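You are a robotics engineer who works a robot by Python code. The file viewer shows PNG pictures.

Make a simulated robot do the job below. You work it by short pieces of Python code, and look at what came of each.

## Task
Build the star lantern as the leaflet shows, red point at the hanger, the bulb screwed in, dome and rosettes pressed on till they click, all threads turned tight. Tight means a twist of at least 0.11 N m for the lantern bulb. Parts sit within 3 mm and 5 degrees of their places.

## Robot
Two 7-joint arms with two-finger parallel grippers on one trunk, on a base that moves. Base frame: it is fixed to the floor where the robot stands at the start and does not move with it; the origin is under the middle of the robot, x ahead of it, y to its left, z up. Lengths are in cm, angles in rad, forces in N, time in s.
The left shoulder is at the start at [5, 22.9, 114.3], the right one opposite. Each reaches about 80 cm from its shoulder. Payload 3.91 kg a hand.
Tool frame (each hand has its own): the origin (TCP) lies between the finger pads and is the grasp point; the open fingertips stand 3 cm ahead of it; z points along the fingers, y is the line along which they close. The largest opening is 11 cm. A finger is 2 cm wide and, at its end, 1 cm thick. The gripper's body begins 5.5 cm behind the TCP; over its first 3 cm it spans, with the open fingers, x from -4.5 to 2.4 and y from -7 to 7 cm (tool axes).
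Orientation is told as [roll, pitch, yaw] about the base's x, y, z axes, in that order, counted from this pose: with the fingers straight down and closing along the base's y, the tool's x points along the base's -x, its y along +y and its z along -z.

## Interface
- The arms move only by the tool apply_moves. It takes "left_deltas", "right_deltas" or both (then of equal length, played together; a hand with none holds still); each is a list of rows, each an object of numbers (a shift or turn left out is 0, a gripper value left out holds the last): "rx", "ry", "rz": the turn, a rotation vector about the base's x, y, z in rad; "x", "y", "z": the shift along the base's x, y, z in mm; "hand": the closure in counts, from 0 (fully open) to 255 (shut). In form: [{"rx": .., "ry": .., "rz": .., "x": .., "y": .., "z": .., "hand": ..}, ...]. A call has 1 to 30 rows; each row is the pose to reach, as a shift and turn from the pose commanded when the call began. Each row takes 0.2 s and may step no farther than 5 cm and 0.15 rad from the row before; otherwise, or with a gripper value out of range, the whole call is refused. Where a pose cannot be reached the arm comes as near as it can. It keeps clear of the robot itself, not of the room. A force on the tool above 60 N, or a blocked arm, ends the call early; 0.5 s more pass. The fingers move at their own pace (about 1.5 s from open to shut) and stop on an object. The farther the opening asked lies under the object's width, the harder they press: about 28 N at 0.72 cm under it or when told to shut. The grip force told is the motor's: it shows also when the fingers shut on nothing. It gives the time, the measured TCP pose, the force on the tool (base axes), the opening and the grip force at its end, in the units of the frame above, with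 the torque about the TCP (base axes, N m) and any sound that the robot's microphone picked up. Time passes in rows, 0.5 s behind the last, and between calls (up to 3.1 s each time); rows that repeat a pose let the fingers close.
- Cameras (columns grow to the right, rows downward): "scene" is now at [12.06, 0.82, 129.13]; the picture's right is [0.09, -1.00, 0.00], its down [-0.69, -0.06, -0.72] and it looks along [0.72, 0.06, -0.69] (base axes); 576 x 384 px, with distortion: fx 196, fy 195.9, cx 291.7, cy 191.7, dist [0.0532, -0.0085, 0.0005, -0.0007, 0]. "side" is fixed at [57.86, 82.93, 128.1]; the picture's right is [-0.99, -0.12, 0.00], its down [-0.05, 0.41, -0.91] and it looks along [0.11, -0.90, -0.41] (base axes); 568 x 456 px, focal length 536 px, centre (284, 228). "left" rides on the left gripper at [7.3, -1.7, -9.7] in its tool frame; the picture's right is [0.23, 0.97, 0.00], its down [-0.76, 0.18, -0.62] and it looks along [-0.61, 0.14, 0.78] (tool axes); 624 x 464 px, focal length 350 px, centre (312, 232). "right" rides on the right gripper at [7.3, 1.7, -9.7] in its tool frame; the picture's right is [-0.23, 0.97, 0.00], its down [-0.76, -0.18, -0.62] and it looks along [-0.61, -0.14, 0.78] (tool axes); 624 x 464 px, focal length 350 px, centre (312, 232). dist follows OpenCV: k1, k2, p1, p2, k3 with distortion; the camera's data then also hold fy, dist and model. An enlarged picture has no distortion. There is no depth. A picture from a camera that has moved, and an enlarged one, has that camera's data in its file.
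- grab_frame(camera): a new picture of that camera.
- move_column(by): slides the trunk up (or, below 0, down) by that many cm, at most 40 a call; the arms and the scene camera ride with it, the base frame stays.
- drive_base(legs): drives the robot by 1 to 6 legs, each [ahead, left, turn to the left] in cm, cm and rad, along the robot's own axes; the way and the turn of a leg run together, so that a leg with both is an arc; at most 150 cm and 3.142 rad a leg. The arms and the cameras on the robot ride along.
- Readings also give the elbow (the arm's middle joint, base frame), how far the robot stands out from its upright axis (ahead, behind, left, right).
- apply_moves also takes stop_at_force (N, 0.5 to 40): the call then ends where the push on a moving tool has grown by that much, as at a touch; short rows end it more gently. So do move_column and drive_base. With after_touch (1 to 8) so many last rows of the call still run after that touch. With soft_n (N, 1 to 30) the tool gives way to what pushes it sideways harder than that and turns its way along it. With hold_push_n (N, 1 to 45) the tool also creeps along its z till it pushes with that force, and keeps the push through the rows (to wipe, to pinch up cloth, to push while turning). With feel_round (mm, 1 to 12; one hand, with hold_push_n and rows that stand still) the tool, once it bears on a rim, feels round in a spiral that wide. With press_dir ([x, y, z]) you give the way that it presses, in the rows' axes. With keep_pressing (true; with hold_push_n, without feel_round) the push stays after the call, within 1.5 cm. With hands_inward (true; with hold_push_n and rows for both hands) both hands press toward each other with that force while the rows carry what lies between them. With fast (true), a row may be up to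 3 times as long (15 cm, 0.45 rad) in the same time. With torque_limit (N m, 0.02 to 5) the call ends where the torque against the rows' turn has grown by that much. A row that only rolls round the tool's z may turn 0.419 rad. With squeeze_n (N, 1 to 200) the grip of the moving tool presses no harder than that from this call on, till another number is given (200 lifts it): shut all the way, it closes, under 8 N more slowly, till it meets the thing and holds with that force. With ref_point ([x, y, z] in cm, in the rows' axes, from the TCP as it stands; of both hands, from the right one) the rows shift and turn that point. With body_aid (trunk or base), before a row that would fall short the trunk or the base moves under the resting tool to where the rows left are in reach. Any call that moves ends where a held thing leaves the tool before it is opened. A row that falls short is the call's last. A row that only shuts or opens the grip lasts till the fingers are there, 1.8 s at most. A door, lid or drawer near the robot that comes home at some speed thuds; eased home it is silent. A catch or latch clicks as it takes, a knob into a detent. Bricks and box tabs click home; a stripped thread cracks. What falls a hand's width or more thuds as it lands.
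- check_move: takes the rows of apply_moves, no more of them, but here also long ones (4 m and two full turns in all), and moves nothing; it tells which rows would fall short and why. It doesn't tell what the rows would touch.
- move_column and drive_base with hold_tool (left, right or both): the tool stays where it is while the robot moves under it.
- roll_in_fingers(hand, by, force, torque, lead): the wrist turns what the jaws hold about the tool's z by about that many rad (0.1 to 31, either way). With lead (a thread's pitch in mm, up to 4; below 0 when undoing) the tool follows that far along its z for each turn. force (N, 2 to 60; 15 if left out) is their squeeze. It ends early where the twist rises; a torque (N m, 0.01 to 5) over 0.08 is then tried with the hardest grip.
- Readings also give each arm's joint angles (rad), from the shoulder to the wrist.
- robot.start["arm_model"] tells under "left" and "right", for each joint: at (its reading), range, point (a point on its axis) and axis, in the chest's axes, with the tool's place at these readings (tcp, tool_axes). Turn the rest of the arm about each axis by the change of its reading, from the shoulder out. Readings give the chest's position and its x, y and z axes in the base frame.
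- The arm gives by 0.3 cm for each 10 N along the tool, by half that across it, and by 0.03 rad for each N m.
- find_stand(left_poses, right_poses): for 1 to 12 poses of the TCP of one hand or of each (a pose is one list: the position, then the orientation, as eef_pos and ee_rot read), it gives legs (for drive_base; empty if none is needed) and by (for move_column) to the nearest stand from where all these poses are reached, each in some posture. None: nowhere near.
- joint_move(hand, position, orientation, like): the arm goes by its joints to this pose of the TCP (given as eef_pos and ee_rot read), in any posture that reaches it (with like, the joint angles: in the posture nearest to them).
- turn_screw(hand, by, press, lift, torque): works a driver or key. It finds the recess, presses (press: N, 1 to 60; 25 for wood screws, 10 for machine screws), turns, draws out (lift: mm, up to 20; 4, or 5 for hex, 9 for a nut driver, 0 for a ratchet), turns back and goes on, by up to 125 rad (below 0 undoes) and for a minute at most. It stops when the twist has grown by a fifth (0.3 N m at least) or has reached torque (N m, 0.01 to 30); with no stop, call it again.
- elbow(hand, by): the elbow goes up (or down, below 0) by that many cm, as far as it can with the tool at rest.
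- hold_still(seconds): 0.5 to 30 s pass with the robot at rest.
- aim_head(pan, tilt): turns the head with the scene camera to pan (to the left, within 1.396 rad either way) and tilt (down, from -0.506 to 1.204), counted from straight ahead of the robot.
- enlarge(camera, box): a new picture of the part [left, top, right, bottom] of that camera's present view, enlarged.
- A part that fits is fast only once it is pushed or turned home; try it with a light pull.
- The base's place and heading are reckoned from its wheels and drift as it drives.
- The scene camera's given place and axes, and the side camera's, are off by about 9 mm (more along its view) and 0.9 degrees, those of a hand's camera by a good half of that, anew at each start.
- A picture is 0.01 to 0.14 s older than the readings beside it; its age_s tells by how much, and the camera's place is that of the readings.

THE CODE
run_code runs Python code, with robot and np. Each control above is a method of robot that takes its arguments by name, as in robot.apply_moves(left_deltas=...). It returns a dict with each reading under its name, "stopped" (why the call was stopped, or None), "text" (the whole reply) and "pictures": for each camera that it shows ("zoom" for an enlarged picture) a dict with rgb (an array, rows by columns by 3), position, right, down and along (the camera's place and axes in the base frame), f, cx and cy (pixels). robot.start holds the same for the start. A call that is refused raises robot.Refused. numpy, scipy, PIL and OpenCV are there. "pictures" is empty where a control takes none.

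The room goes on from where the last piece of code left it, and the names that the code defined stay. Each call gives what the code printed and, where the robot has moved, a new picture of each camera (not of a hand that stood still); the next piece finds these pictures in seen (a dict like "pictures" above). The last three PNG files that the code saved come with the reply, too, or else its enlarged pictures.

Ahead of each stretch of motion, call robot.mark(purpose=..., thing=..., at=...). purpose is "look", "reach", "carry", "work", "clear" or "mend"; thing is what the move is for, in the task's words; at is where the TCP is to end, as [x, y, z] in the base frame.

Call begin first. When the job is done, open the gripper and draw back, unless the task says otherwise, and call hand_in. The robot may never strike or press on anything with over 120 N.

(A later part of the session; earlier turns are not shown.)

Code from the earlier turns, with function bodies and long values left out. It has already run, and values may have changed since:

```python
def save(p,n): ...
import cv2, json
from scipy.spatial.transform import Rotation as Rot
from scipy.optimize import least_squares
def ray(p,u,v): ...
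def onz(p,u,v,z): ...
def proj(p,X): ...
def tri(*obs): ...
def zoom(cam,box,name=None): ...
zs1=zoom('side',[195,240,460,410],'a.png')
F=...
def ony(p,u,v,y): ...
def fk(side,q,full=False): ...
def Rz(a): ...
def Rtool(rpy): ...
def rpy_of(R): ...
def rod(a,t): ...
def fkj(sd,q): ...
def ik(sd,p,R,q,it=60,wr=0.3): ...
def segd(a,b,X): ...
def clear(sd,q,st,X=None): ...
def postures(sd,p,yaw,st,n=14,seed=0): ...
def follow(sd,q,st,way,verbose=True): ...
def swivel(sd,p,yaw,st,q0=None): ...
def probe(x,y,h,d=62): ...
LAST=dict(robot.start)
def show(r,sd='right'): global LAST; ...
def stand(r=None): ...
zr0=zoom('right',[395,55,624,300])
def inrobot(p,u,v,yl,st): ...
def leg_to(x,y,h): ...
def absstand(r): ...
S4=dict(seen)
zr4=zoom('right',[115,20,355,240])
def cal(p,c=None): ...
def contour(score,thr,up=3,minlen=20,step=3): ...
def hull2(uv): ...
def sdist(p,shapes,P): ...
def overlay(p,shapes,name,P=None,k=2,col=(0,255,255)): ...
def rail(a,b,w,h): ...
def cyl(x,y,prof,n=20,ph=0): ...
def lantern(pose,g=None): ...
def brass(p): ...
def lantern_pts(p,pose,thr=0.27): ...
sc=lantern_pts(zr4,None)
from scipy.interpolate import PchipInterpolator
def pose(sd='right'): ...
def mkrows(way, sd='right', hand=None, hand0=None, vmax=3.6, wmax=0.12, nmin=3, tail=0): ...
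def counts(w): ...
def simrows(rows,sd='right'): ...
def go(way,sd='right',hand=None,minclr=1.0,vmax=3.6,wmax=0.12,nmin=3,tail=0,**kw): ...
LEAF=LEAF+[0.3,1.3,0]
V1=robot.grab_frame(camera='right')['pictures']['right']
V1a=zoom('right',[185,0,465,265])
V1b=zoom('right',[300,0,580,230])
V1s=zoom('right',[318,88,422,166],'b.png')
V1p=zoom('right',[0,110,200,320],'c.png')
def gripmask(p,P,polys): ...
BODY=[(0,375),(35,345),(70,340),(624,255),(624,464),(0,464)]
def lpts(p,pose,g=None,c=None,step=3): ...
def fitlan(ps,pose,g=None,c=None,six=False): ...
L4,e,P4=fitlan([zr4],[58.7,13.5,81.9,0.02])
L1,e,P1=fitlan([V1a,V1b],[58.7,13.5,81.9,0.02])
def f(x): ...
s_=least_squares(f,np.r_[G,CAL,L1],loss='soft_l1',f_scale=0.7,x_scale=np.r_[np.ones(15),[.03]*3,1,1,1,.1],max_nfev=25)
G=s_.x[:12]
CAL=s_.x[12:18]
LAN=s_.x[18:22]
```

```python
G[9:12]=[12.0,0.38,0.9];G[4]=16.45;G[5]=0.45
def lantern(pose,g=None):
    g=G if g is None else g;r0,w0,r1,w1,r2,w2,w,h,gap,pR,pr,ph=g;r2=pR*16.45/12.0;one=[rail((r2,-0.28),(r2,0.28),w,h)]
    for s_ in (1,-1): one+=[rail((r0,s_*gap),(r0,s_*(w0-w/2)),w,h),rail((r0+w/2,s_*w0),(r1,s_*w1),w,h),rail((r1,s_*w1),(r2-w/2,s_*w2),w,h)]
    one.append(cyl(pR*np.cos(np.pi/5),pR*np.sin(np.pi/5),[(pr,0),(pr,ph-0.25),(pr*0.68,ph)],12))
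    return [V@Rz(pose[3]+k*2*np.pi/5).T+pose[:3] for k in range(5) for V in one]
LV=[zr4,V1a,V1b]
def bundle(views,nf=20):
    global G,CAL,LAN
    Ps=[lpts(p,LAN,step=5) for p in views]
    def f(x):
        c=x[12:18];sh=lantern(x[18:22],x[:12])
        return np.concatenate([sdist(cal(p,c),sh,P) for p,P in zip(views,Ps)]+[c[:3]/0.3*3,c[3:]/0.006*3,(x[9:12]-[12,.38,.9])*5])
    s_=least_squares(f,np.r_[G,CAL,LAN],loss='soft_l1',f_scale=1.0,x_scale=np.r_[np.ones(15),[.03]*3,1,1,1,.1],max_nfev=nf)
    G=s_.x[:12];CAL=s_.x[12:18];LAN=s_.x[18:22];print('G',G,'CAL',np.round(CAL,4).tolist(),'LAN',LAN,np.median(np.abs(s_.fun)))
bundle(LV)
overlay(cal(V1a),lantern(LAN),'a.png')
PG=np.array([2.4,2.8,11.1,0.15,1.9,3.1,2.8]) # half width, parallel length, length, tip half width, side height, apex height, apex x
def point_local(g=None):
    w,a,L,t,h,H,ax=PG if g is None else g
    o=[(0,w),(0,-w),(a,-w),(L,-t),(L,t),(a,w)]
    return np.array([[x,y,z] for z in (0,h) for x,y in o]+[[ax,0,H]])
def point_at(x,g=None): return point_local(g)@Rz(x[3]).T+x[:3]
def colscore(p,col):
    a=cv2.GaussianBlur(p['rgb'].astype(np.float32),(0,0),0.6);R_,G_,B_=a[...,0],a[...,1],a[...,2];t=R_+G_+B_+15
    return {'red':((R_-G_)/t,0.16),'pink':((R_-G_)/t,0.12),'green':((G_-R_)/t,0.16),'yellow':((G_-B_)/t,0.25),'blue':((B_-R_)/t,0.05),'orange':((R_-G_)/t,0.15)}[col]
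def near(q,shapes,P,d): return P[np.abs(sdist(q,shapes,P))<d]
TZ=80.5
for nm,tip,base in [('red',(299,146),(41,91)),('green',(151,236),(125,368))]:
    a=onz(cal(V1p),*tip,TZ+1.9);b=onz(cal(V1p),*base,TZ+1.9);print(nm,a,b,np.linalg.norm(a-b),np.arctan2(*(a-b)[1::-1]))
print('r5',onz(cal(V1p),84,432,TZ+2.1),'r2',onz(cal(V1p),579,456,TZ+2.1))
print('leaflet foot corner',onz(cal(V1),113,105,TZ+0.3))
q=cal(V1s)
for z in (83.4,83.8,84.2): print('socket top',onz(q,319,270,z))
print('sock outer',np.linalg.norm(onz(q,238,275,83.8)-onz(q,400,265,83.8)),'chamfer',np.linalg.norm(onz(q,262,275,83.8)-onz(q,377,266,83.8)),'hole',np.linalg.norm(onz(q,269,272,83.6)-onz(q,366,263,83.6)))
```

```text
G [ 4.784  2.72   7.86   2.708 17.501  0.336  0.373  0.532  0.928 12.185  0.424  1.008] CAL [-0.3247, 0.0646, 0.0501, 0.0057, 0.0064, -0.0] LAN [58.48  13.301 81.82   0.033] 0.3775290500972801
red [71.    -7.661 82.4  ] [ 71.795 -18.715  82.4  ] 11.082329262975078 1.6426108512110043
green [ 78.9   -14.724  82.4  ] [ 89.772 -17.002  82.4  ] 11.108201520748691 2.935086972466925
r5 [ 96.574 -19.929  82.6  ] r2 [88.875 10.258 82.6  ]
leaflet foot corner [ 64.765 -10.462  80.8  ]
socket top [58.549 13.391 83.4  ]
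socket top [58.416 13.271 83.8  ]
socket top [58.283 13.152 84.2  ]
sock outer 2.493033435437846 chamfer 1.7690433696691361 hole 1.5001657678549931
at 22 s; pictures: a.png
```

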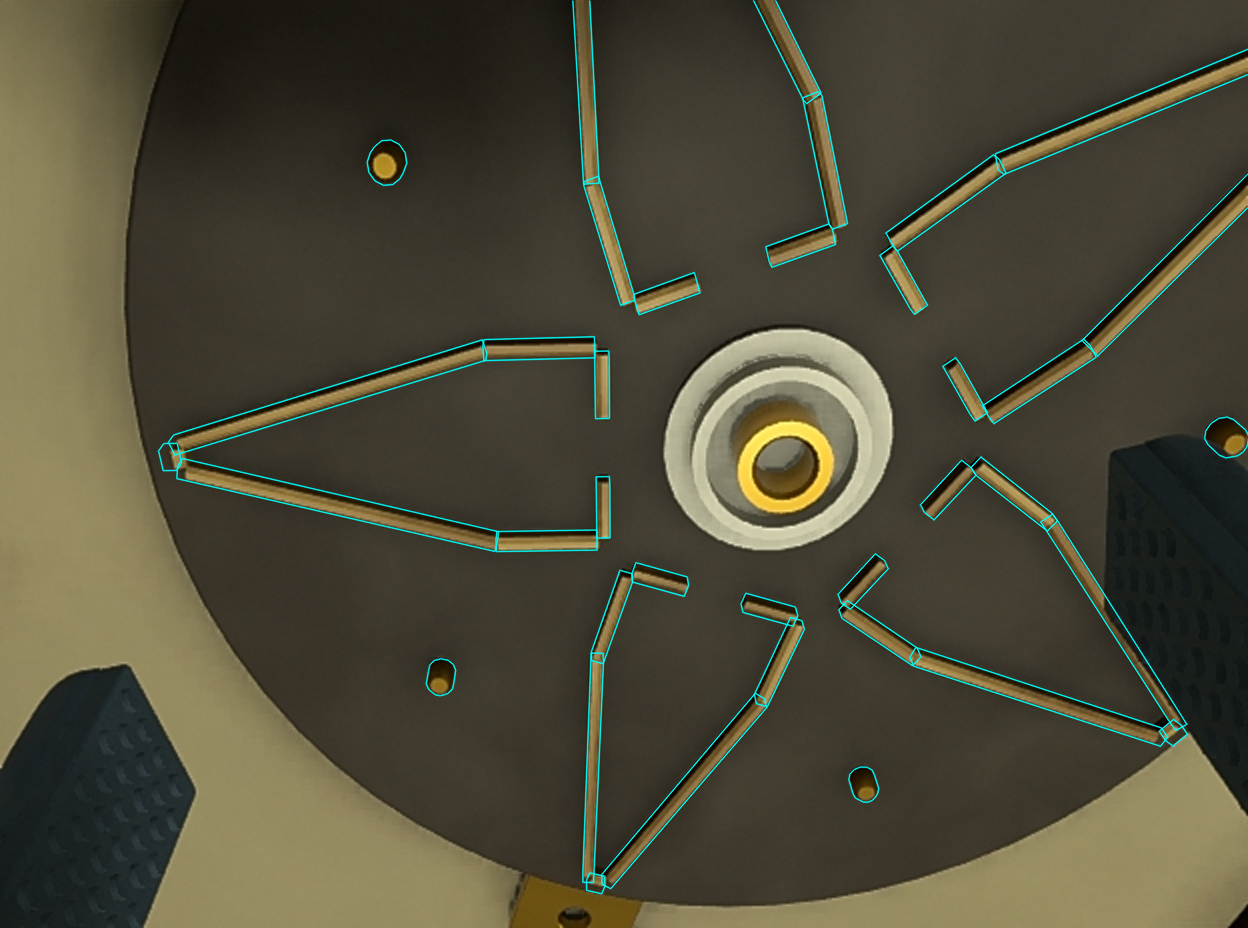

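```python
def lantern(pose,g=None):
    g=G if g is None else g;r0,w0,r1,w1,r2,w2,w,h,gap,pR,pr,ph=g;r2=pR*1.35;one=[rail((r2,-0.28),(r2,0.28),w,h)]
    for s_ in (1,-1): one+=[rail((r0,s_*gap),(r0,s_*(w0-w/2)),w,h),rail((r0+w/2,s_*w0),(r1,s_*w1),w,h),rail((r1,s_*w1),(r2-w/2,s_*w2),w,h)]
    one.append(cyl(pR*np.cos(np.pi/5),pR*np.sin(np.pi/5),[(pr,0),(pr,ph-0.25),(pr*0.68,ph)],12))
    return [V@Rz(pose[3]+k*2*np.pi/5).T+pose[:3] for k in range(5) for V in one]
G[5]=0.41
LEAF=(LEAF-[0.3,1.3,0]-[58.6,12.1,0])@Rz(0.022).T+[58.6,13.2,0]
LEAF_L=(LEAF-[*LAN[:2],0])@Rz(-LAN[3]).T   # leaflet in lantern axes
robot.mark(purpose='reach',thing='lantern bulb',at=[71.2,-40.3,86])
r=go([([70,-3,103],0.1),([73,-22,100],-0.35),([71.3,-39.5,96],-0.6)],hand=counts(6))
V2=robot.grab_frame(camera='right')['pictures']['right']
print(proj(cal(V2),[71.2,-40.3,84]))
```

```text
sim: 18 rows q [ 1.33  2.26 -1.95  1.68 -1.46  0.99 -2.07] elbow [ 48. -49. 131.] min clr (2.6, 'cam') err 0.00
stop: None | t 25.7 pos [71.26, -39.27, 96.22] rot [0.002, -0.003, -0.602] F [-0.1, 0.2, -0.1] T [-0.01, -0.03, 0.03] open 5.97 grip 0.0
   q [1.332, 2.264, -1.939, 1.686, -1.464, 1.005, -2.063] elbow [47.51, -49.29, 131.0] chest [10.34, -16.45, 127.38] base [10.58, -16.27, 1.115]
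   >> right joints allow a turn about the tool's z of: [6.283, -0.873] / stops so far: 2
   clr {'up': 21.1, 'fore': 8.6, 'hand': 7.3, 'body': 6.7, 'cam': 2.6}
[[303.581 118.094]]
at 26 s; pictures: scene, right, side
```

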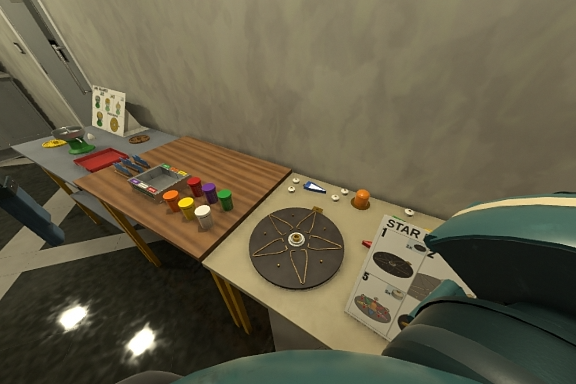

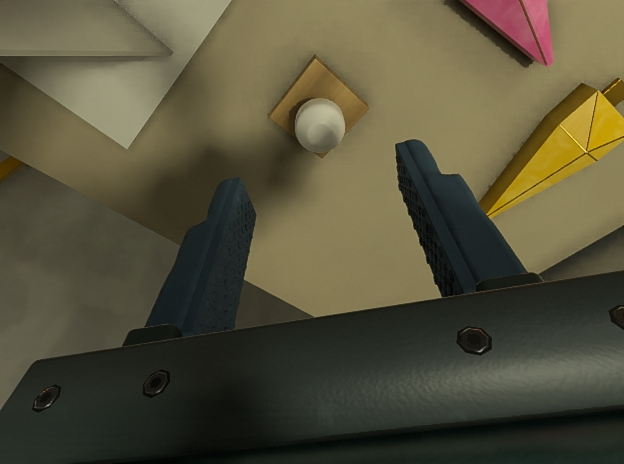

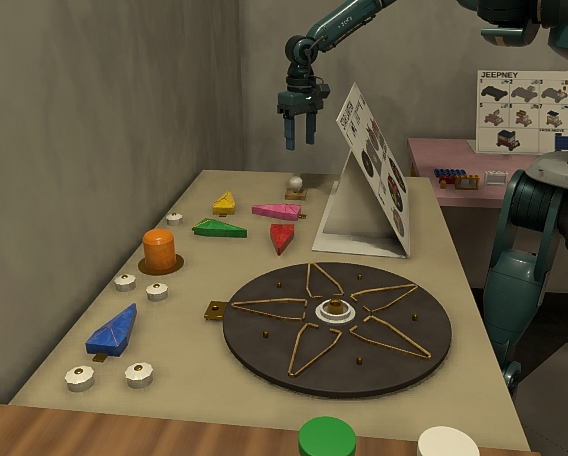

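```python
V2b=zoom('right',[240,45,400,165],'a.png');V2y=zoom('right',[424,0,624,225]);V2f=zoom('right',[200,120,460,300],'c.png')
Sb=zoom('side',[255,110,345,205],'b.png')
SL=zoom('side',[215,255,460,400])
# side camera into the present frame, from the lantern
SC=np.zeros(6)
def f0(c):
    q=cal(zs1,c);pts=[];uv=[]
    for k,n in enumerate(['pRG','pGY','pYB','pBP','pPR']):
        a=LAN[3]+np.pi/5+k*2*np.pi/5;pts.append(LAN[:3]+[G[9]*np.cos(a),G[9]*np.sin(a),1.0]);uv.append(F[n]['s'])
    return np.r_[(proj(q,np.array(pts))-uv).ravel(),c[:3]/1.5]
SC=least_squares(f0,SC).x
P=lpts(SL,LAN,c=SC);sh=lantern(LAN)
s_=least_squares(lambda c:np.r_[sdist(cal(SL,c),sh,P),c[:3]/1.5],SC,loss='cauchy',f_scale=1,x_scale=[1,1,1,.01,.01,.01]);SC=s_.x;print(SC,np.median(np.abs(s_.fun)))
p,R=pose();print('fingertips predicted in side zoom',proj(cal(Sb,SC),np.array([p+R@[0,3.5,3],p+R@[0,-3.5,3]])))
print('finger corners predicted',proj(cal(V2f),np.array([p+R@[a,b*2.985,3] for b in (-1,1) for a in (1,-1)])))
```

```text
[ 3.015  0.437 -2.028  0.002 -0.038 -0.01 ] 0.5401192720944721
fingertips predicted in side zoom [[235.985 198.793]
 [330.435 170.614]]
finger corners predicted [[101.961 149.086]
 [139.001 242.139]
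 [452.17   75.064]
 [462.623 179.243]]
at 26 s; pictures: a.png, c.png, b.png
```

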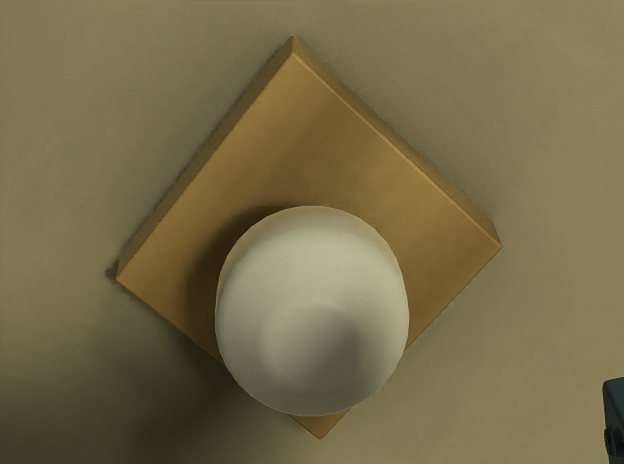

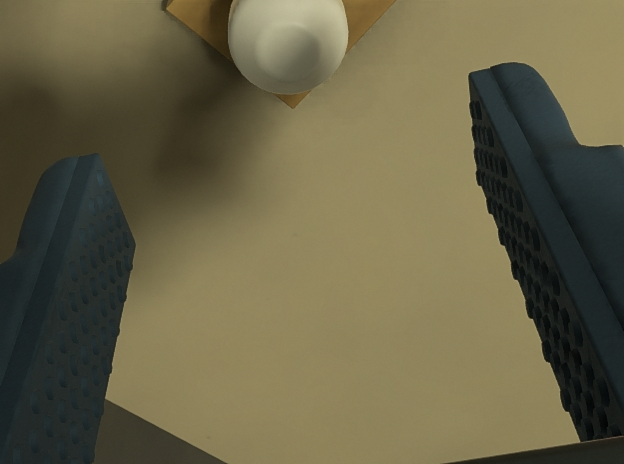

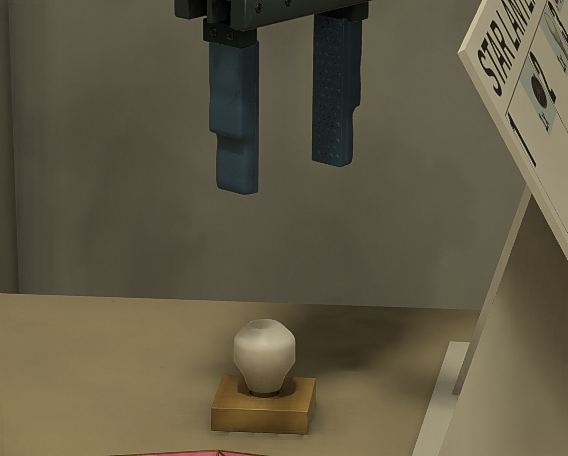

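```python
h_=cal(V2b);s2=cal(Sb,SC);cs=[]
for a,b in [((294,52),(308,409)),((501,246),(211,406)),((320,439),(222,376)),((116,279),(316,379))]:
    X,e=tri((h_,*a),(s2,b[0],b[1]+6));cs.append(X);print(X,e)
print('block centre',np.mean(cs,0))
print('block foot',*tri((h_,293,36),(s2,307,433+6)))
print('ball',*tri((h_,312,314),(s2,264.5,348+6)))
print('top',*tri((h_,311,347),(s2,264.5,325+6)))
X,_=tri((h_,312,314),(s2,264.5,354));print('dia',193/h_['f']*(X-h_['position'])@h_['along'])
print('hand only',onz(h_,312,314,X[2]),np.mean([onz(h_,*a,np.mean(cs,0)[2]) for a in [(294,52),(501,246),(320,439),(116,279)]],0))
simrows(mkrows([([72,-40,86],-0.6)]))
print('leaflet corner',proj(s2,LEAF[15]), 'foot far corner',onz(cal(V2),129,149,80.8))
```

```text
[ 69.743 -37.59   81.658] [0.0, 0.0]
[ 74.701 -37.423  81.599] [0.03, 0.03]
[ 74.949 -42.421  81.418] [0.0, 0.0]
[ 69.96  -42.611  81.447] [0.01, 0.01]
block centre [ 72.338 -40.011  81.53 ]
block foot [ 69.774 -37.608  80.334] [0.01, 0.01]
ball [ 72.336 -39.987  83.977] [0.0, 0.0]
top [ 72.348 -40.064  85.201] [0.0, 0.0]
dia 3.225518944555186
hand only [ 72.341 -39.987  83.977] [ 72.331 -40.001  81.53 ]
sim: 4 rows q [ 1.54  2.08 -2.36  1.45 -1.42  0.77 -2.13] elbow [ 52. -47. 126.] min clr (2.7, 'cam') err 0.00
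leaflet corner [[457.232  59.375]] foot far corner [ 63.657 -52.058  80.8  ]
at 26 s; pictures: none, as the robot has not moved
```

```python
robot.mark(purpose='reach',thing='lantern bulb',at=[72.34,-39.99,85.6])
r=go([([72.3,-39.95,90],-0.6),([72.34,-39.99,85.6],-0.6)],vmax=2.2)
V3=robot.grab_frame(camera='right')['pictures']['right']
print(proj(cal(V3),[72.34,-39.99,83.98]))
V3b=zoom('right',[200,120,460,300],'a.png')
```

```text
sim: 6 rows q [ 1.56  2.06 -2.38  1.42 -1.41  0.76 -2.14] elbow [ 52. -46. 126.] min clr (2.8, 'cam') err 0.00
stop: None | t 27.4 pos [72.08, -40.09, 85.81] rot [0.001, -0.005, -0.602] F [-0.2, 0.6, 0.3] T [0.02, -0.03, 0.02] open 5.97 grip 0.0
   q [1.548, 2.07, -2.375, 1.44, -1.417, 0.756, -2.126] elbow [52.07, -46.47, 126.32] chest [10.37, -16.4, 127.49] base [10.58, -16.27, 1.115]
   >> right joints allow a turn about the tool's z of: [6.283, -0.873] / stops so far: 2
   clr {'up': 15.2, 'fore': 3.0, 'hand': 8.3, 'body': 7.3, 'cam': 5.0}
[[326.085 200.703]]
at 27 s; pictures: scene, right, side, a.png
```

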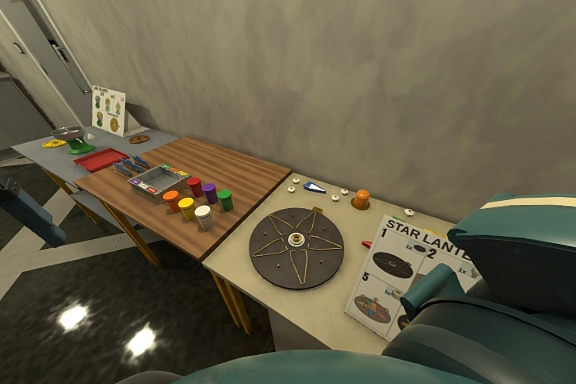

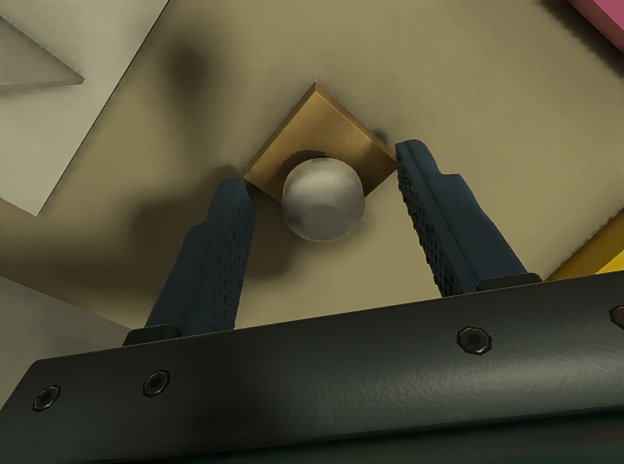

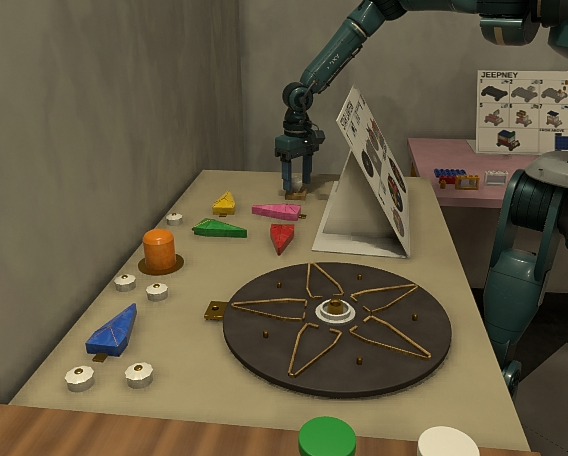

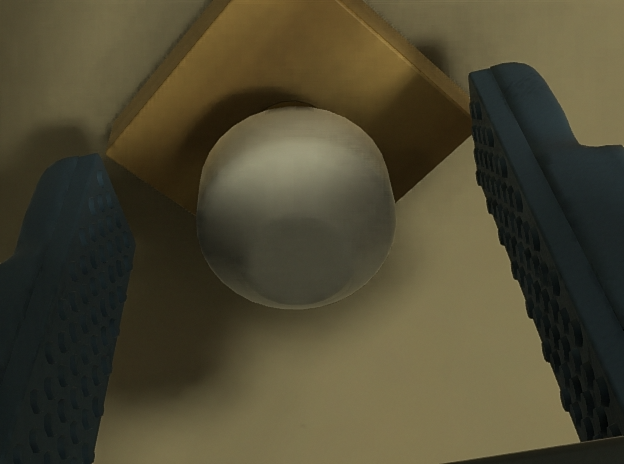

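```python
print(V3['position'],seen['right']['position'],robot.grab_frame(camera='right')['pictures']['right']['position'])
B=onz(cal(V3b),296.5,211,83.98);print(B,tri((cal(V3b),296.5,211),(cal(V2b),312,314)))
zoom('side',[300,60,420,180],'b.png')
d=(np.array([B[0],B[1],85.65])-pose()[0])*10
row=dict(x=float(d[0]),y=float(d[1]),z=float(d[2]))
r=show(robot.apply_moves(right_deltas=[dict(row,hand=counts(4.6)),dict(row,hand=counts(4.6)),dict(row,hand=255)],squeeze_n=15))
V4b=zoom('right',[200,120,460,300],'a.png')
```

```text
[ 67.   -34.62  95.4 ] [ 67.   -34.62  95.4 ] [ 67.   -34.62  95.4 ]
[ 72.284 -40.075  83.98 ] (array([ 72.28 , -40.001,  84.063]), [0.05, 0.05])
stop: None | t 29.1 pos [72.36, -40.03, 85.54] rot [0.002, -0.005, -0.602] F [0.2, 0.6, -0.8] T [0.01, 0.03, 0.02] open 3.04 grip 13.3
   q [1.562, 2.056, -2.395, 1.422, -1.407, 0.75, -2.133] elbow [52.57, -46.28, 125.94] chest [10.37, -16.4, 127.49] base [10.58, -16.27, 1.115]
   >> right joints allow a turn about the tool's z of: [6.283, -0.873] / stops so far: 2
at 29 s; pictures: scene, right, side, b.png, a.png
```

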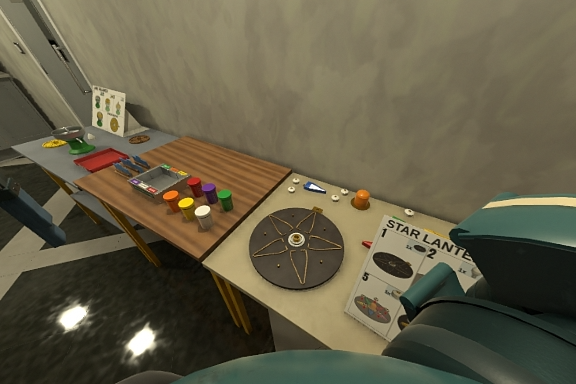

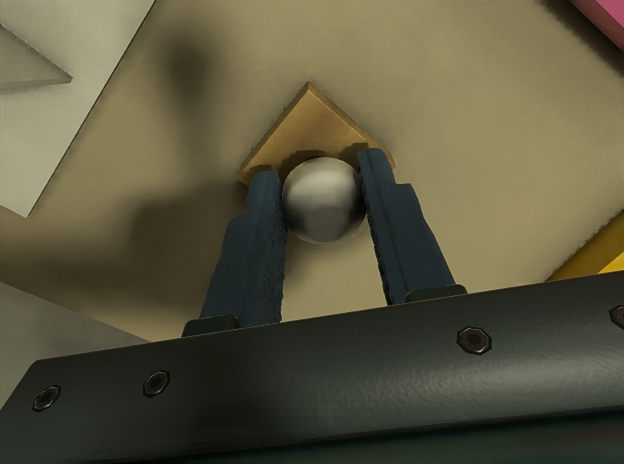

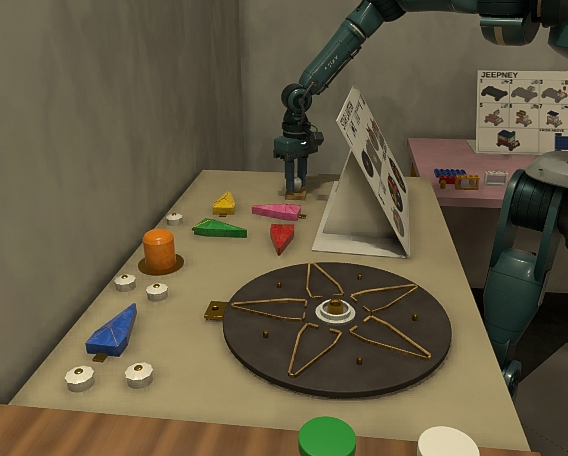

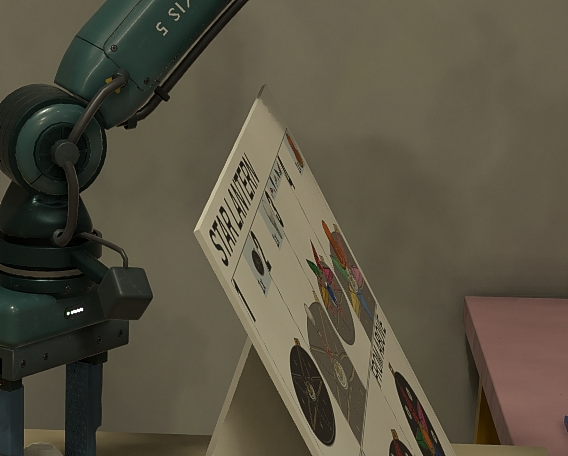

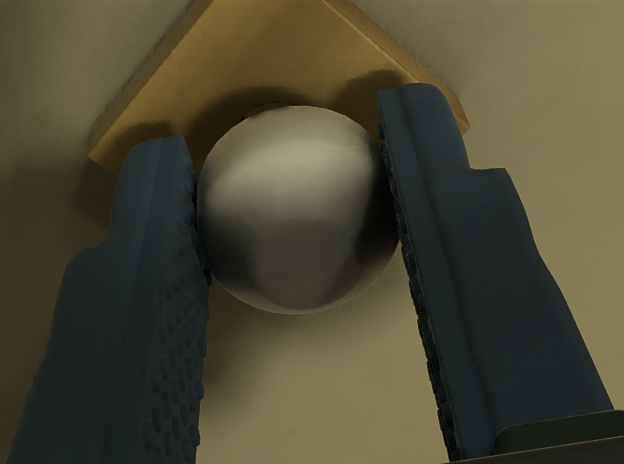

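```python
robot.mark(purpose='carry',thing='lantern bulb',at=[58.5,13.3,88.5])
p,_=pose()
r=go([([p[0],p[1],89.5],-0.6),([74.5,-33,93],-0.5),([73.5,-8,93],0.0),([65,7,92.5],0.5),([58.5,13.3,91.3],0.8)])
V5=robot.grab_frame(camera='right')['pictures']['right']
V5b=zoom('right',[230,90,420,260],'a.png');Sb5=zoom('side',[290,245,385,335],'b.png')
```

```text
sim: 20 rows q [ 1.41  0.88 -1.9   1.52 -1.66  1.12 -2.15] elbow [ 63. -13. 123.] min clr (1.8, 'cam') err 0.00
stop: None | t 33.6 pos [58.72, 13.24, 91.18] rot [0.001, 0.006, 0.804] F [-0.7, 0.1, -0.3] T [0.0, -0.02, 0.02] open 3.04 grip 12.7
   q [1.429, 0.876, -1.925, 1.518, -1.641, 1.11, -2.157] elbow [62.78, -13.35, 123.78] chest [10.39, -16.45, 127.4] base [10.58, -16.27, 1.115]
   >> right joints allow a turn about the tool's z of: [5.061, -0.698] / stops so far: 2
   clr {'up': 11.7, 'fore': 8.7, 'hand': 18.6, 'body': 17.2, 'cam': 16.5}
at 34 s; pictures: scene, right, side, a.png, b.png
```

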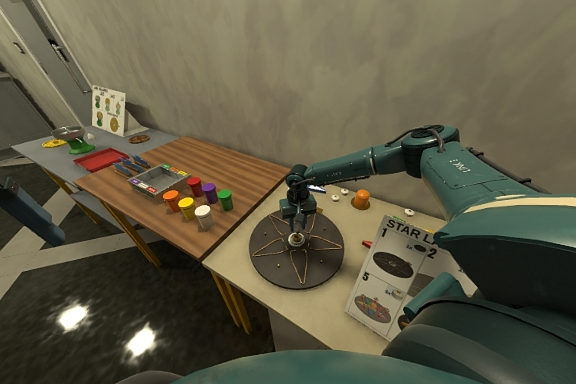

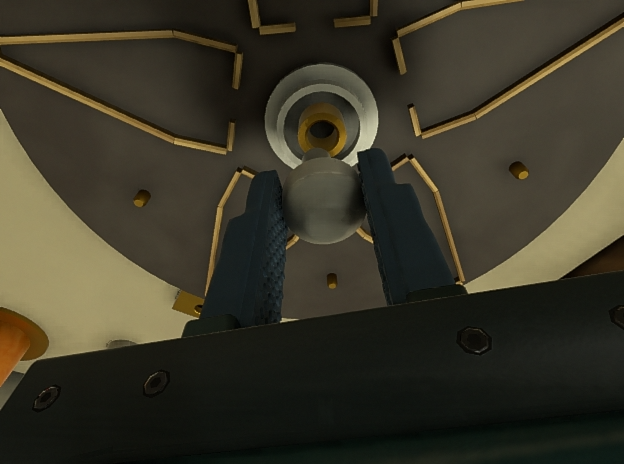

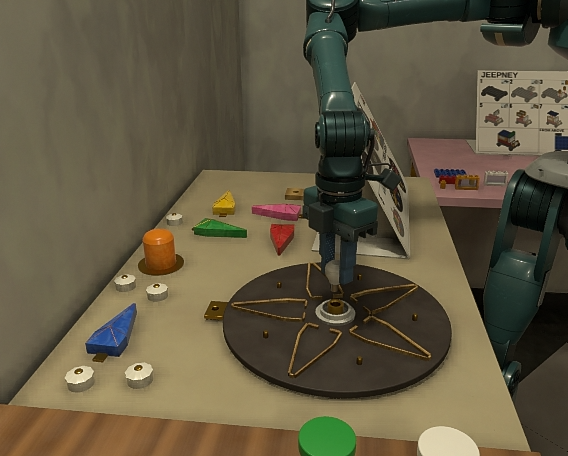

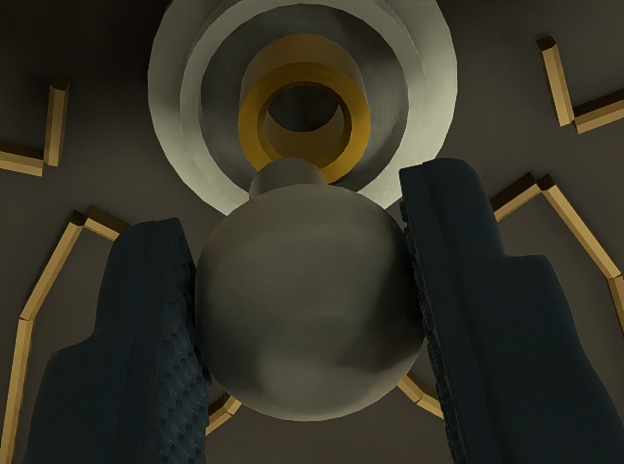

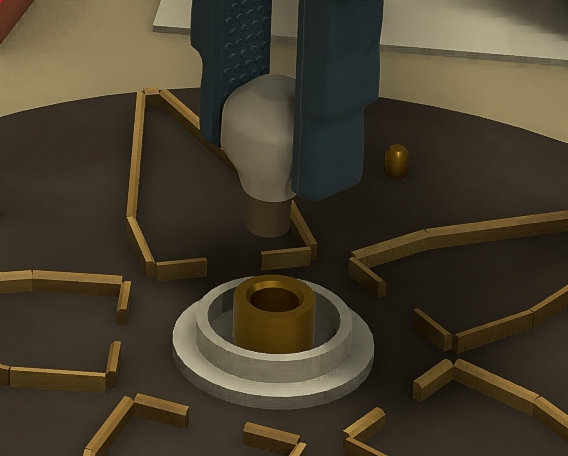

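```python
V5a=zoom('right',[0,0,330,260]);V5c=zoom('right',[300,0,624,290]);V5d=zoom('right',[270,95,374,173],'a.png')
LV+= [V5a,V5c];bundle(LV)
P=lpts(SL,LAN,c=SC);sh=lantern(LAN)
SC=least_squares(lambda c:np.r_[sdist(cal(SL,c),sh,P),c[:3]/1.5],SC,loss='cauchy',f_scale=1,x_scale=[1,1,1,.01,.01,.01]).x
h_=cal(V5b);s2=cal(Sb5,SC);p,R=pose()
ball,e=tri((h_,310.5,305),(s2,270,122));print('ball',ball,e,R.T@(ball-p))
st_,e=tri((h_,289,191),(s2,268,226));print('stem bottom',st_,e,R.T@(st_-p))
so,e=tri((h_,304.5,123),(s2,274.5,294.5));print('socket',so,e)
def bulbshapes(c,tilt):
    Rb=Rot.from_rotvec([tilt[0],tilt[1],0]).as_matrix()
    return [cyl(0,0,[(0.7,-3.6),(0.7,-2.3)])@Rb.T+c,cyl(0,0,[(0.8,-2.3),(1.6,-0.4),(1.6,0.4),(0.8,1.2)])@Rb.T+c]
shp=bulbshapes(ball,[0,0])+[cyl(LAN[0],LAN[1],[(1.25,so[2])]),cyl(LAN[0],LAN[1],[(0.88,so[2])])]
overlay(h_,shp,'b.png');overlay(s2,shp,'c.png')
```

```text
G [ 4.773  2.718  7.845  2.702 17.205  0.406  0.364  0.565  0.884 12.158  0.42   0.976] CAL [-0.3349, -0.031, -0.0403, 0.0088, 0.0124, -0.0087] LAN [58.158 13.297 81.819  0.045] 0.40059648734242614
ball [58.4   13.305 89.728] [0.11, 0.11] [0.166 0.274 1.453]
stem bottom [58.454 13.118 86.114] [0.0, 0.0] [0.242 0.102 5.068]
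socket [58.125 13.244 83.782] [0.05, 0.05]
at 34 s; pictures: a.png, b.png, c.png
```

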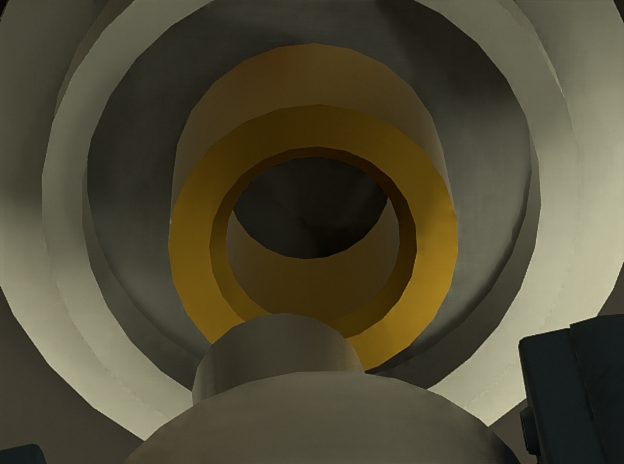

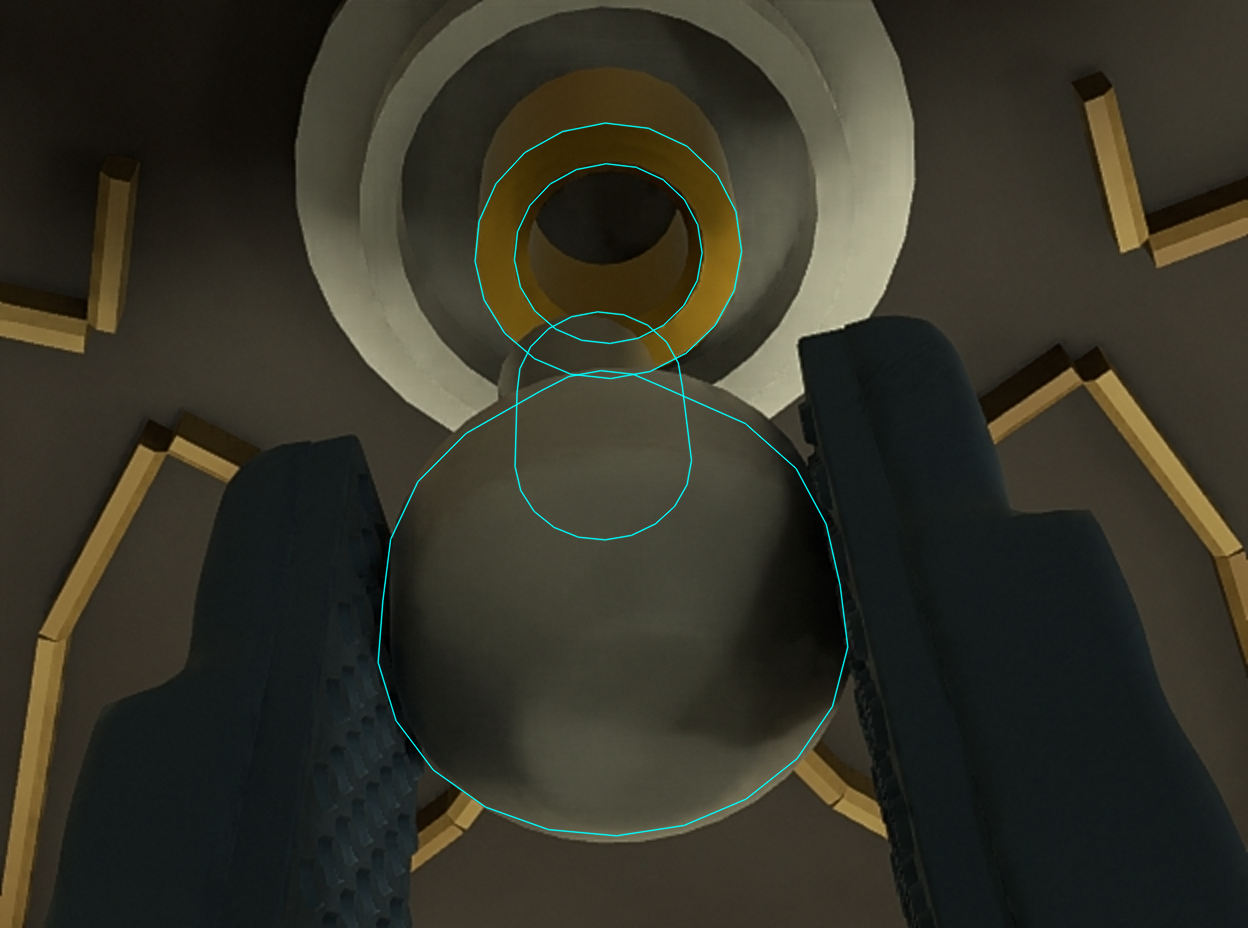

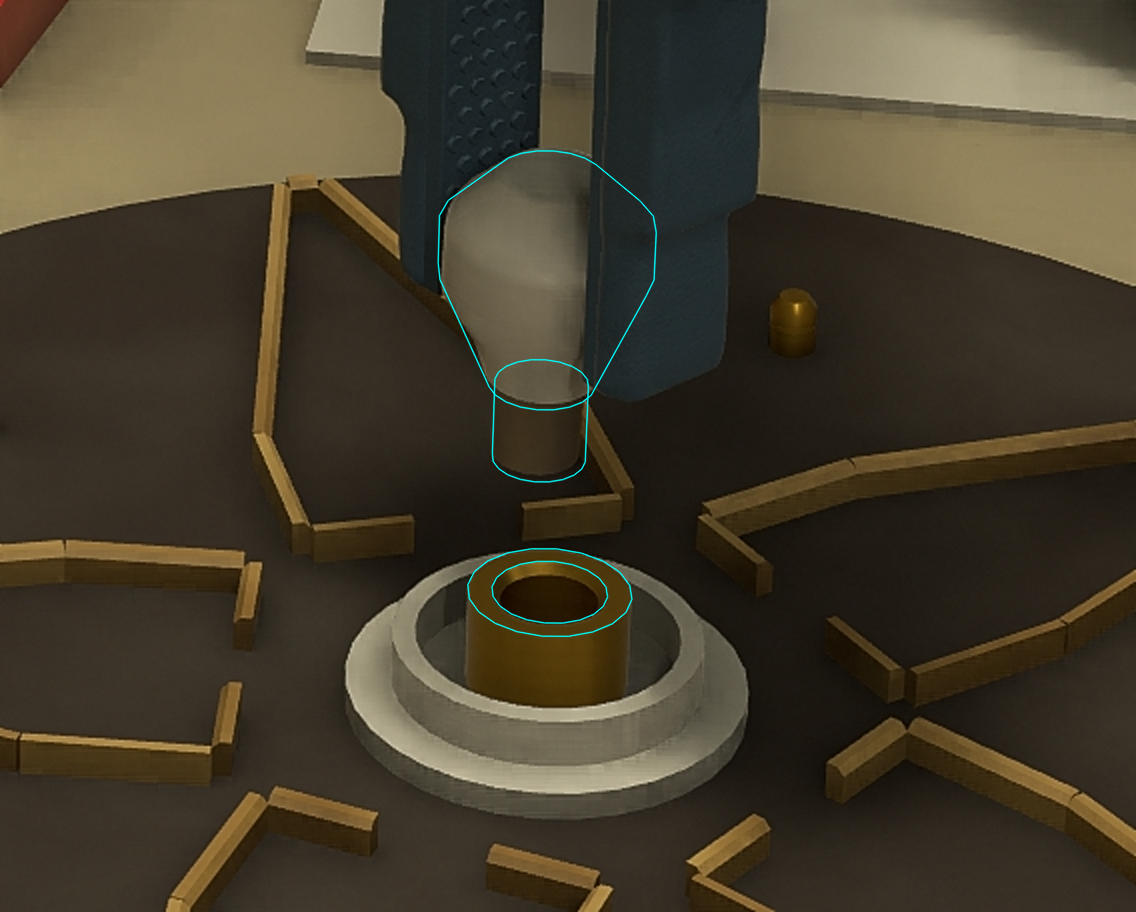

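```python
CN=dict(position=np.array([7.3,1.7,-9.7]),f=349.6,cx=312,cy=232)
# nominal camera in tool axes, from readings
p,R=pose();Mw=np.stack([V5['right'],V5['down'],V5['along']],1);print('cam in tool',R.T@(V5['position']-p),R.T@Mw)
al=np.array([-7.3,-1.7,9.7]);CT=dict(position=R.T@(V5['position']-p),right=(R.T@Mw)[:,0],down=(R.T@Mw)[:,1],along=(R.T@Mw)[:,2])
def intool(pic,c=None): return cal(dict(CT,f=pic['f'],cx=pic['cx'],cy=pic['cy'],rgb=pic['rgb']),c)
FO=[(V2f,5.97,[(1,-1,98,154),(-1,-1,135,245),(1,1,469,73)]),(V5b,3.04,[(1,-1,178,218),(1,1,399.5,169)]),(V4b,3.04,[(1,-1,183,136),(1,1,377,91)]),(V1p,10.99,[(1,-1,403,176),(-1,-1,448,257)]),(zr0,10.99,[(1,1,320,137),(-1,1,318,225)])]
def fres(c,fg):
    out=[]
    for pic,w,L in FO:
        q=intool(pic,c)
        for a,b,u,v in L: out+=list((proj(q,[a*fg[0],b*(w/2+fg[1]),fg[2]])[0]-[u,v])/1.5)
    return np.r_[out,(fg[0]-1)/.05,(fg[1]-.1)/.1,(fg[2]-3)/.08]
s_=least_squares(lambda x:np.r_[fres(x[:6],x[6:]),x[:3]/.3,x[3:6]/.006],np.r_[np.zeros(6),1,.1,3]);print('fingers only',np.round(s_.x,4).tolist(),np.round(s_.fun,1))
def viewfit(pics,c0=None):
    # camera correction that makes the lantern (at LAN) fit these pictures, with its information matrix
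    c=CAL.copy() if c0 is None else c0.copy();sh=lantern(LAN)
    for fs in (10,3,1.0):
        Ps=[lpts(p_,LAN,c=c,step=4) for p_ in pics]
        s_=least_squares(lambda x:np.concatenate([sdist(cal(p_,x),sh,P) for p_,P in zip(pics,Ps)]+[(x[3:]-CAL[3:])/.01*fs,(x[:3]-CAL[:3])/1.0*fs]),c,loss='cauchy',f_scale=fs,x_scale=[1,1,1,.03,.03,.03],max_nfev=25);c=s_.x
    return c,np.linalg.cholesky(s_.jac.T@s_.jac).T/5,float(np.median(np.abs(s_.fun)))
VF=[]
def addview(pics):
    c,I,e=viewfit(pics);q=cal(pics[0],c);VF.append((pics[0],q,I,LAN.copy()));print('view',np.round(c,4).tolist(),round(e,2));return c
for pics in ([zr4],[V1a,V1b],[V5a,V5c]): addview(pics)
def Mof(q): return np.stack([q['right'],q['down'],q['along']],1)
def handeye():
    def f(x):
        c=x[:6];L=x[9:13];out=[fres(c,x[6:9]),c[:3]/.3,c[3:]/.006]
        for k,(p0,q,I,L0) in enumerate(VF):
            e=x[13+6*k:19+6*k];a=cal(p0,c);pos=a['position']+e[:3];M=Rot.from_rotvec(e[3:]).as_matrix()@Mof(a)
            T=Rz(L0[3]-L[3]);pos=T@(pos-L[:3])+L0[:3];M=T@M
            out+=[I@np.r_[Mof(q).T@(pos-q['position']),Rot.from_matrix(Mof(q).T@M).as_rotvec()],e[:3]/.12,e[3:]/.003]
        return np.concatenate(out)
    s_=least_squares(f,np.r_[CAL,1,.1,3,LAN,np.zeros(6*len(VF))]);x=s_.x
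    print('CAL',np.round(x[:6],4).tolist(),'fing',x[6:9],'LAN',x[9:13]);print(x[13:].reshape(-1,6));return x
x=handeye()
```

```text
cam in tool [ 7.339  1.729 -9.674] [[-0.226 -0.762 -0.607]
 [ 0.974 -0.176 -0.142]
 [ 0.002 -0.623  0.782]]
fingers only [-0.4182, 0.0586, 0.3961, 0.0017, 0.0024, 0.0089, 0.9704, 0.1044, 2.9806] [-0.3 -0.4  0.4 -0.  -0.1 -0.6 -0.5 -0.4 -0.3 -0.1 -1.  -0.6 -0.3  0.9  1.1  0.3  0.3 -0.2  0.9  1.3  0.2  0.1 -0.6  0.  -0.2 -1.4  0.2  1.3  0.3
  0.4  1.5]
view [-0.4534, -0.2214, -0.0646, 0.0055, 0.014, -0.0074] 0.32
view [-0.3804, -0.0407, -0.0228, 0.0084, 0.0141, -0.0094] 0.39
view [-0.3072, -0.0806, -0.0511, 0.006, 0.0109, -0.0085] 0.37
CAL [-0.405, 0.1108, 0.4027, 0.0055, 0.0016, 0.0081] fing [0.969 0.105 2.983] LAN [58.706 13.294 81.608  0.024]
[[-0.007  0.02  -0.01   0.001  0.     0.   ]
 [-0.043  0.046 -0.012  0.     0.001  0.001]
 [ 0.049 -0.067  0.023 -0.002 -0.001 -0.001]]
at 34 s; pictures: none, as the robot has not moved
```

```python
CAL=x[:6].copy();LAN=x[9:13].copy()
def sidecal():
    global SC
    for fs in (8,1):
        P=lpts(SL,LAN,c=SC);sh=lantern(LAN)
        SC=least_squares(lambda c:np.r_[sdist(cal(SL,c),sh,P),c[:3]/1.5],SC,loss='cauchy',f_scale=fs,x_scale=[1,1,1,.01,.01,.01]).x
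sidecal()
def lan_here(pics):
    # the lantern's place as this view (with the arm's present readings) shows it
    c=addview(pics);a=cal(pics[0]);q=cal(pics[0],c);T=Mof(a)@Mof(q).T
    return lambda X:(np.array(X)-q['position'])@T.T+a['position'],T
W,T=lan_here([V5a,V5c]);print('centre',W(LAN[:3]+[0,0,1.96]))
c5=viewfit([V5a,V5c])[0];h_=cal(V5b,c5);s2=cal(Sb5,SC);p,R=pose()
ball=W(tri((h_,309,305),(s2,274.5,122))[0]);stem=W(tri((h_,289,191),(s2,268,226))[0]);so=W(tri((h_,304.5,123),(s2,274.5,294.5))[0])
print('ball',ball,R.T@(ball-p),'stem',stem,R.T@(stem-p),'socket',so)
d=so[:2]-stem[:2];print(d)
tg=np.r_[p[:2]+d,p[2]-(stem[2]-so[2])+0.5]
robot.mark(purpose='carry',thing='lantern bulb',at=[float(tg[0]),float(tg[1]),88.0])
r=go([(tg,0.8)],vmax=1.0)
V6b=zoom('right',[230,90,420,260],'a.png');Sb6=zoom('side',[290,245,385,335],'b.png')
```

```text
view [-0.464, 0.1391, 0.3914, 0.006, -0.0015, 0.0073] 0.37
centre [58.637 13.388 83.547]
ball [58.806 13.349 89.517] [-0.148  0.012  1.662] stem [58.93  13.198 85.879] [-0.147 -0.186  5.3  ] socket [58.603 13.337 83.55 ]
[-0.327  0.139]
sim: 3 rows q [ 1.39  0.85 -1.93  1.49 -1.66  1.07 -2.14] elbow [ 62. -13. 123.] min clr (7.9, 'fore') err 0.01
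stop: None | t 34.6 pos [58.35, 13.28, 89.32] rot [-0.003, -0.004, 0.803] F [0.1, 0.7, 0.2] T [0.0, 0.02, 0.0] open 3.04 grip 13.6
   q [1.395, 0.853, -1.932, 1.499, -1.667, 1.072, -2.14] elbow [62.66, -12.52, 122.86] chest [10.38, -16.45, 127.4] base [10.58, -16.27, 1.115]
   >> right joints allow a turn about the tool's z of: [5.061, -0.873] / stops so far: 2
   clr {'up': 10.9, 'fore': 7.9, 'hand': 18.7, 'body': 17.4, 'cam': 16.4}
at 35 s; pictures: scene, right, side, a.png, b.png
```

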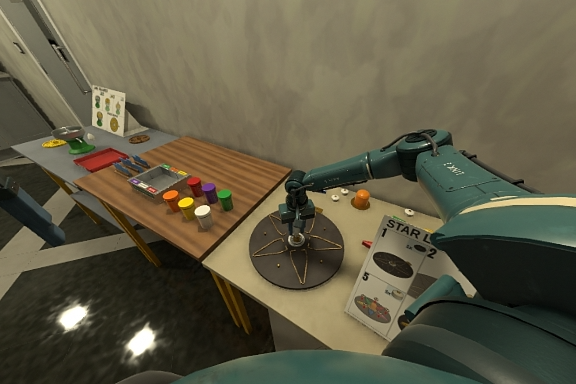

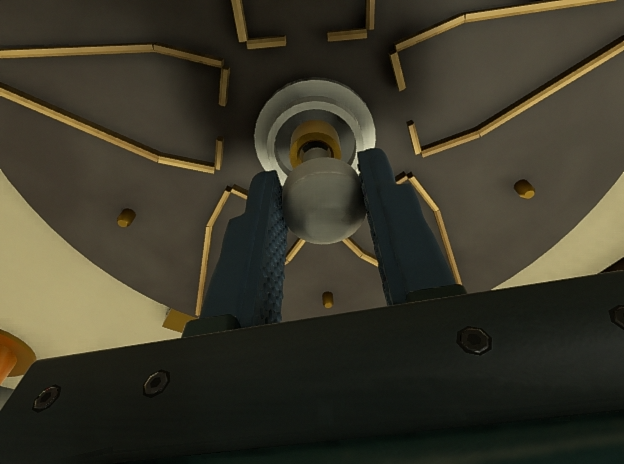

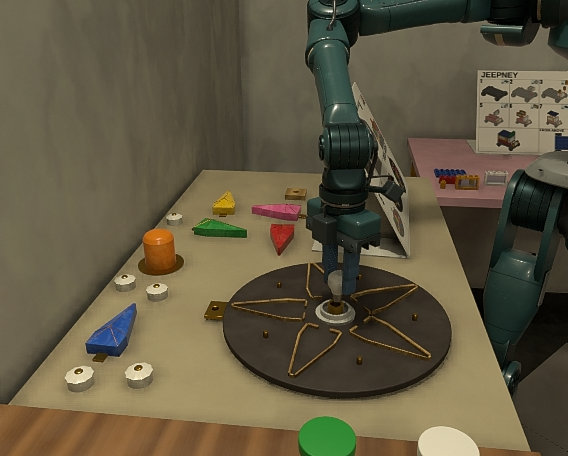

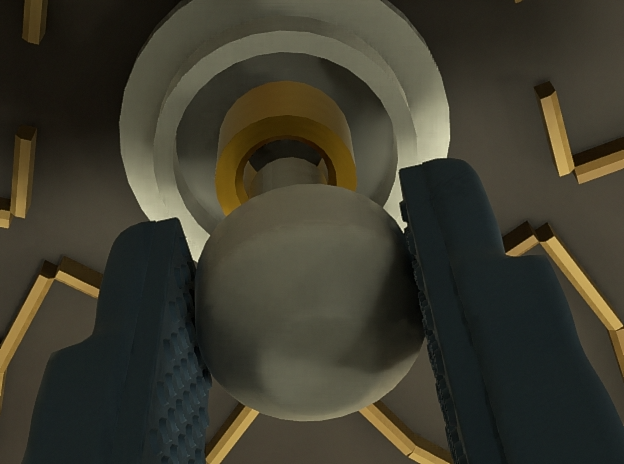

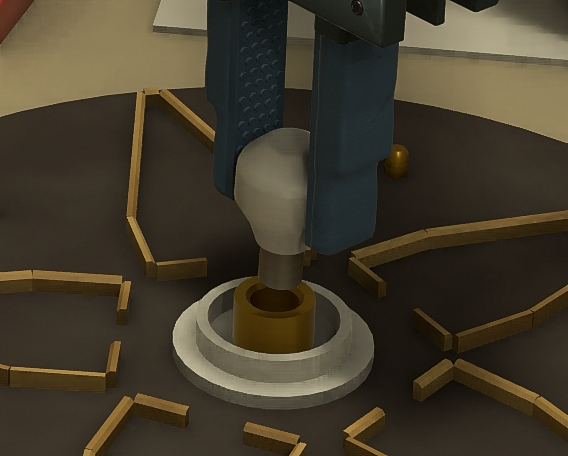

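```python
rows=[dict(x=1.3,y=0.7,z=-2.0*k) for k in range(1,10)]
r=show(robot.apply_moves(right_deltas=rows,stop_at_force=3))
V7b=zoom('right',[230,90,420,260],'a.png');Sb7=zoom('side',[290,245,385,335],'b.png')
```

```text
stop: stopped in row 8 (right hand): the force on the tool changed by as much as was asked; the commanded pose now lies on the row's line, as far along as the tool got | t 36.6 pos [58.48, 13.31, 88.1] rot [-0.003, -0.004, 0.803] F [0.0, -0.2, 0.4] T [0.0, -0.01, 0.04] open 3.04 grip 13.3
   q [1.368, 0.84, -1.934, 1.471, -1.674, 1.049, -2.145] elbow [62.36, -12.14, 122.18] chest [10.38, -16.46, 127.4] base [10.58, -16.27, 1.115]
   >> right joints allow a turn about the tool's z of: [5.061, -0.873] / stops so far: 2 / stopped in row 8 (right hand): the force on the tool changed by as much as was asked; the commanded pose now lies on the row's line, as far along as the tool got
at 37 s; pictures: scene, right, side, a.png, b.png
```

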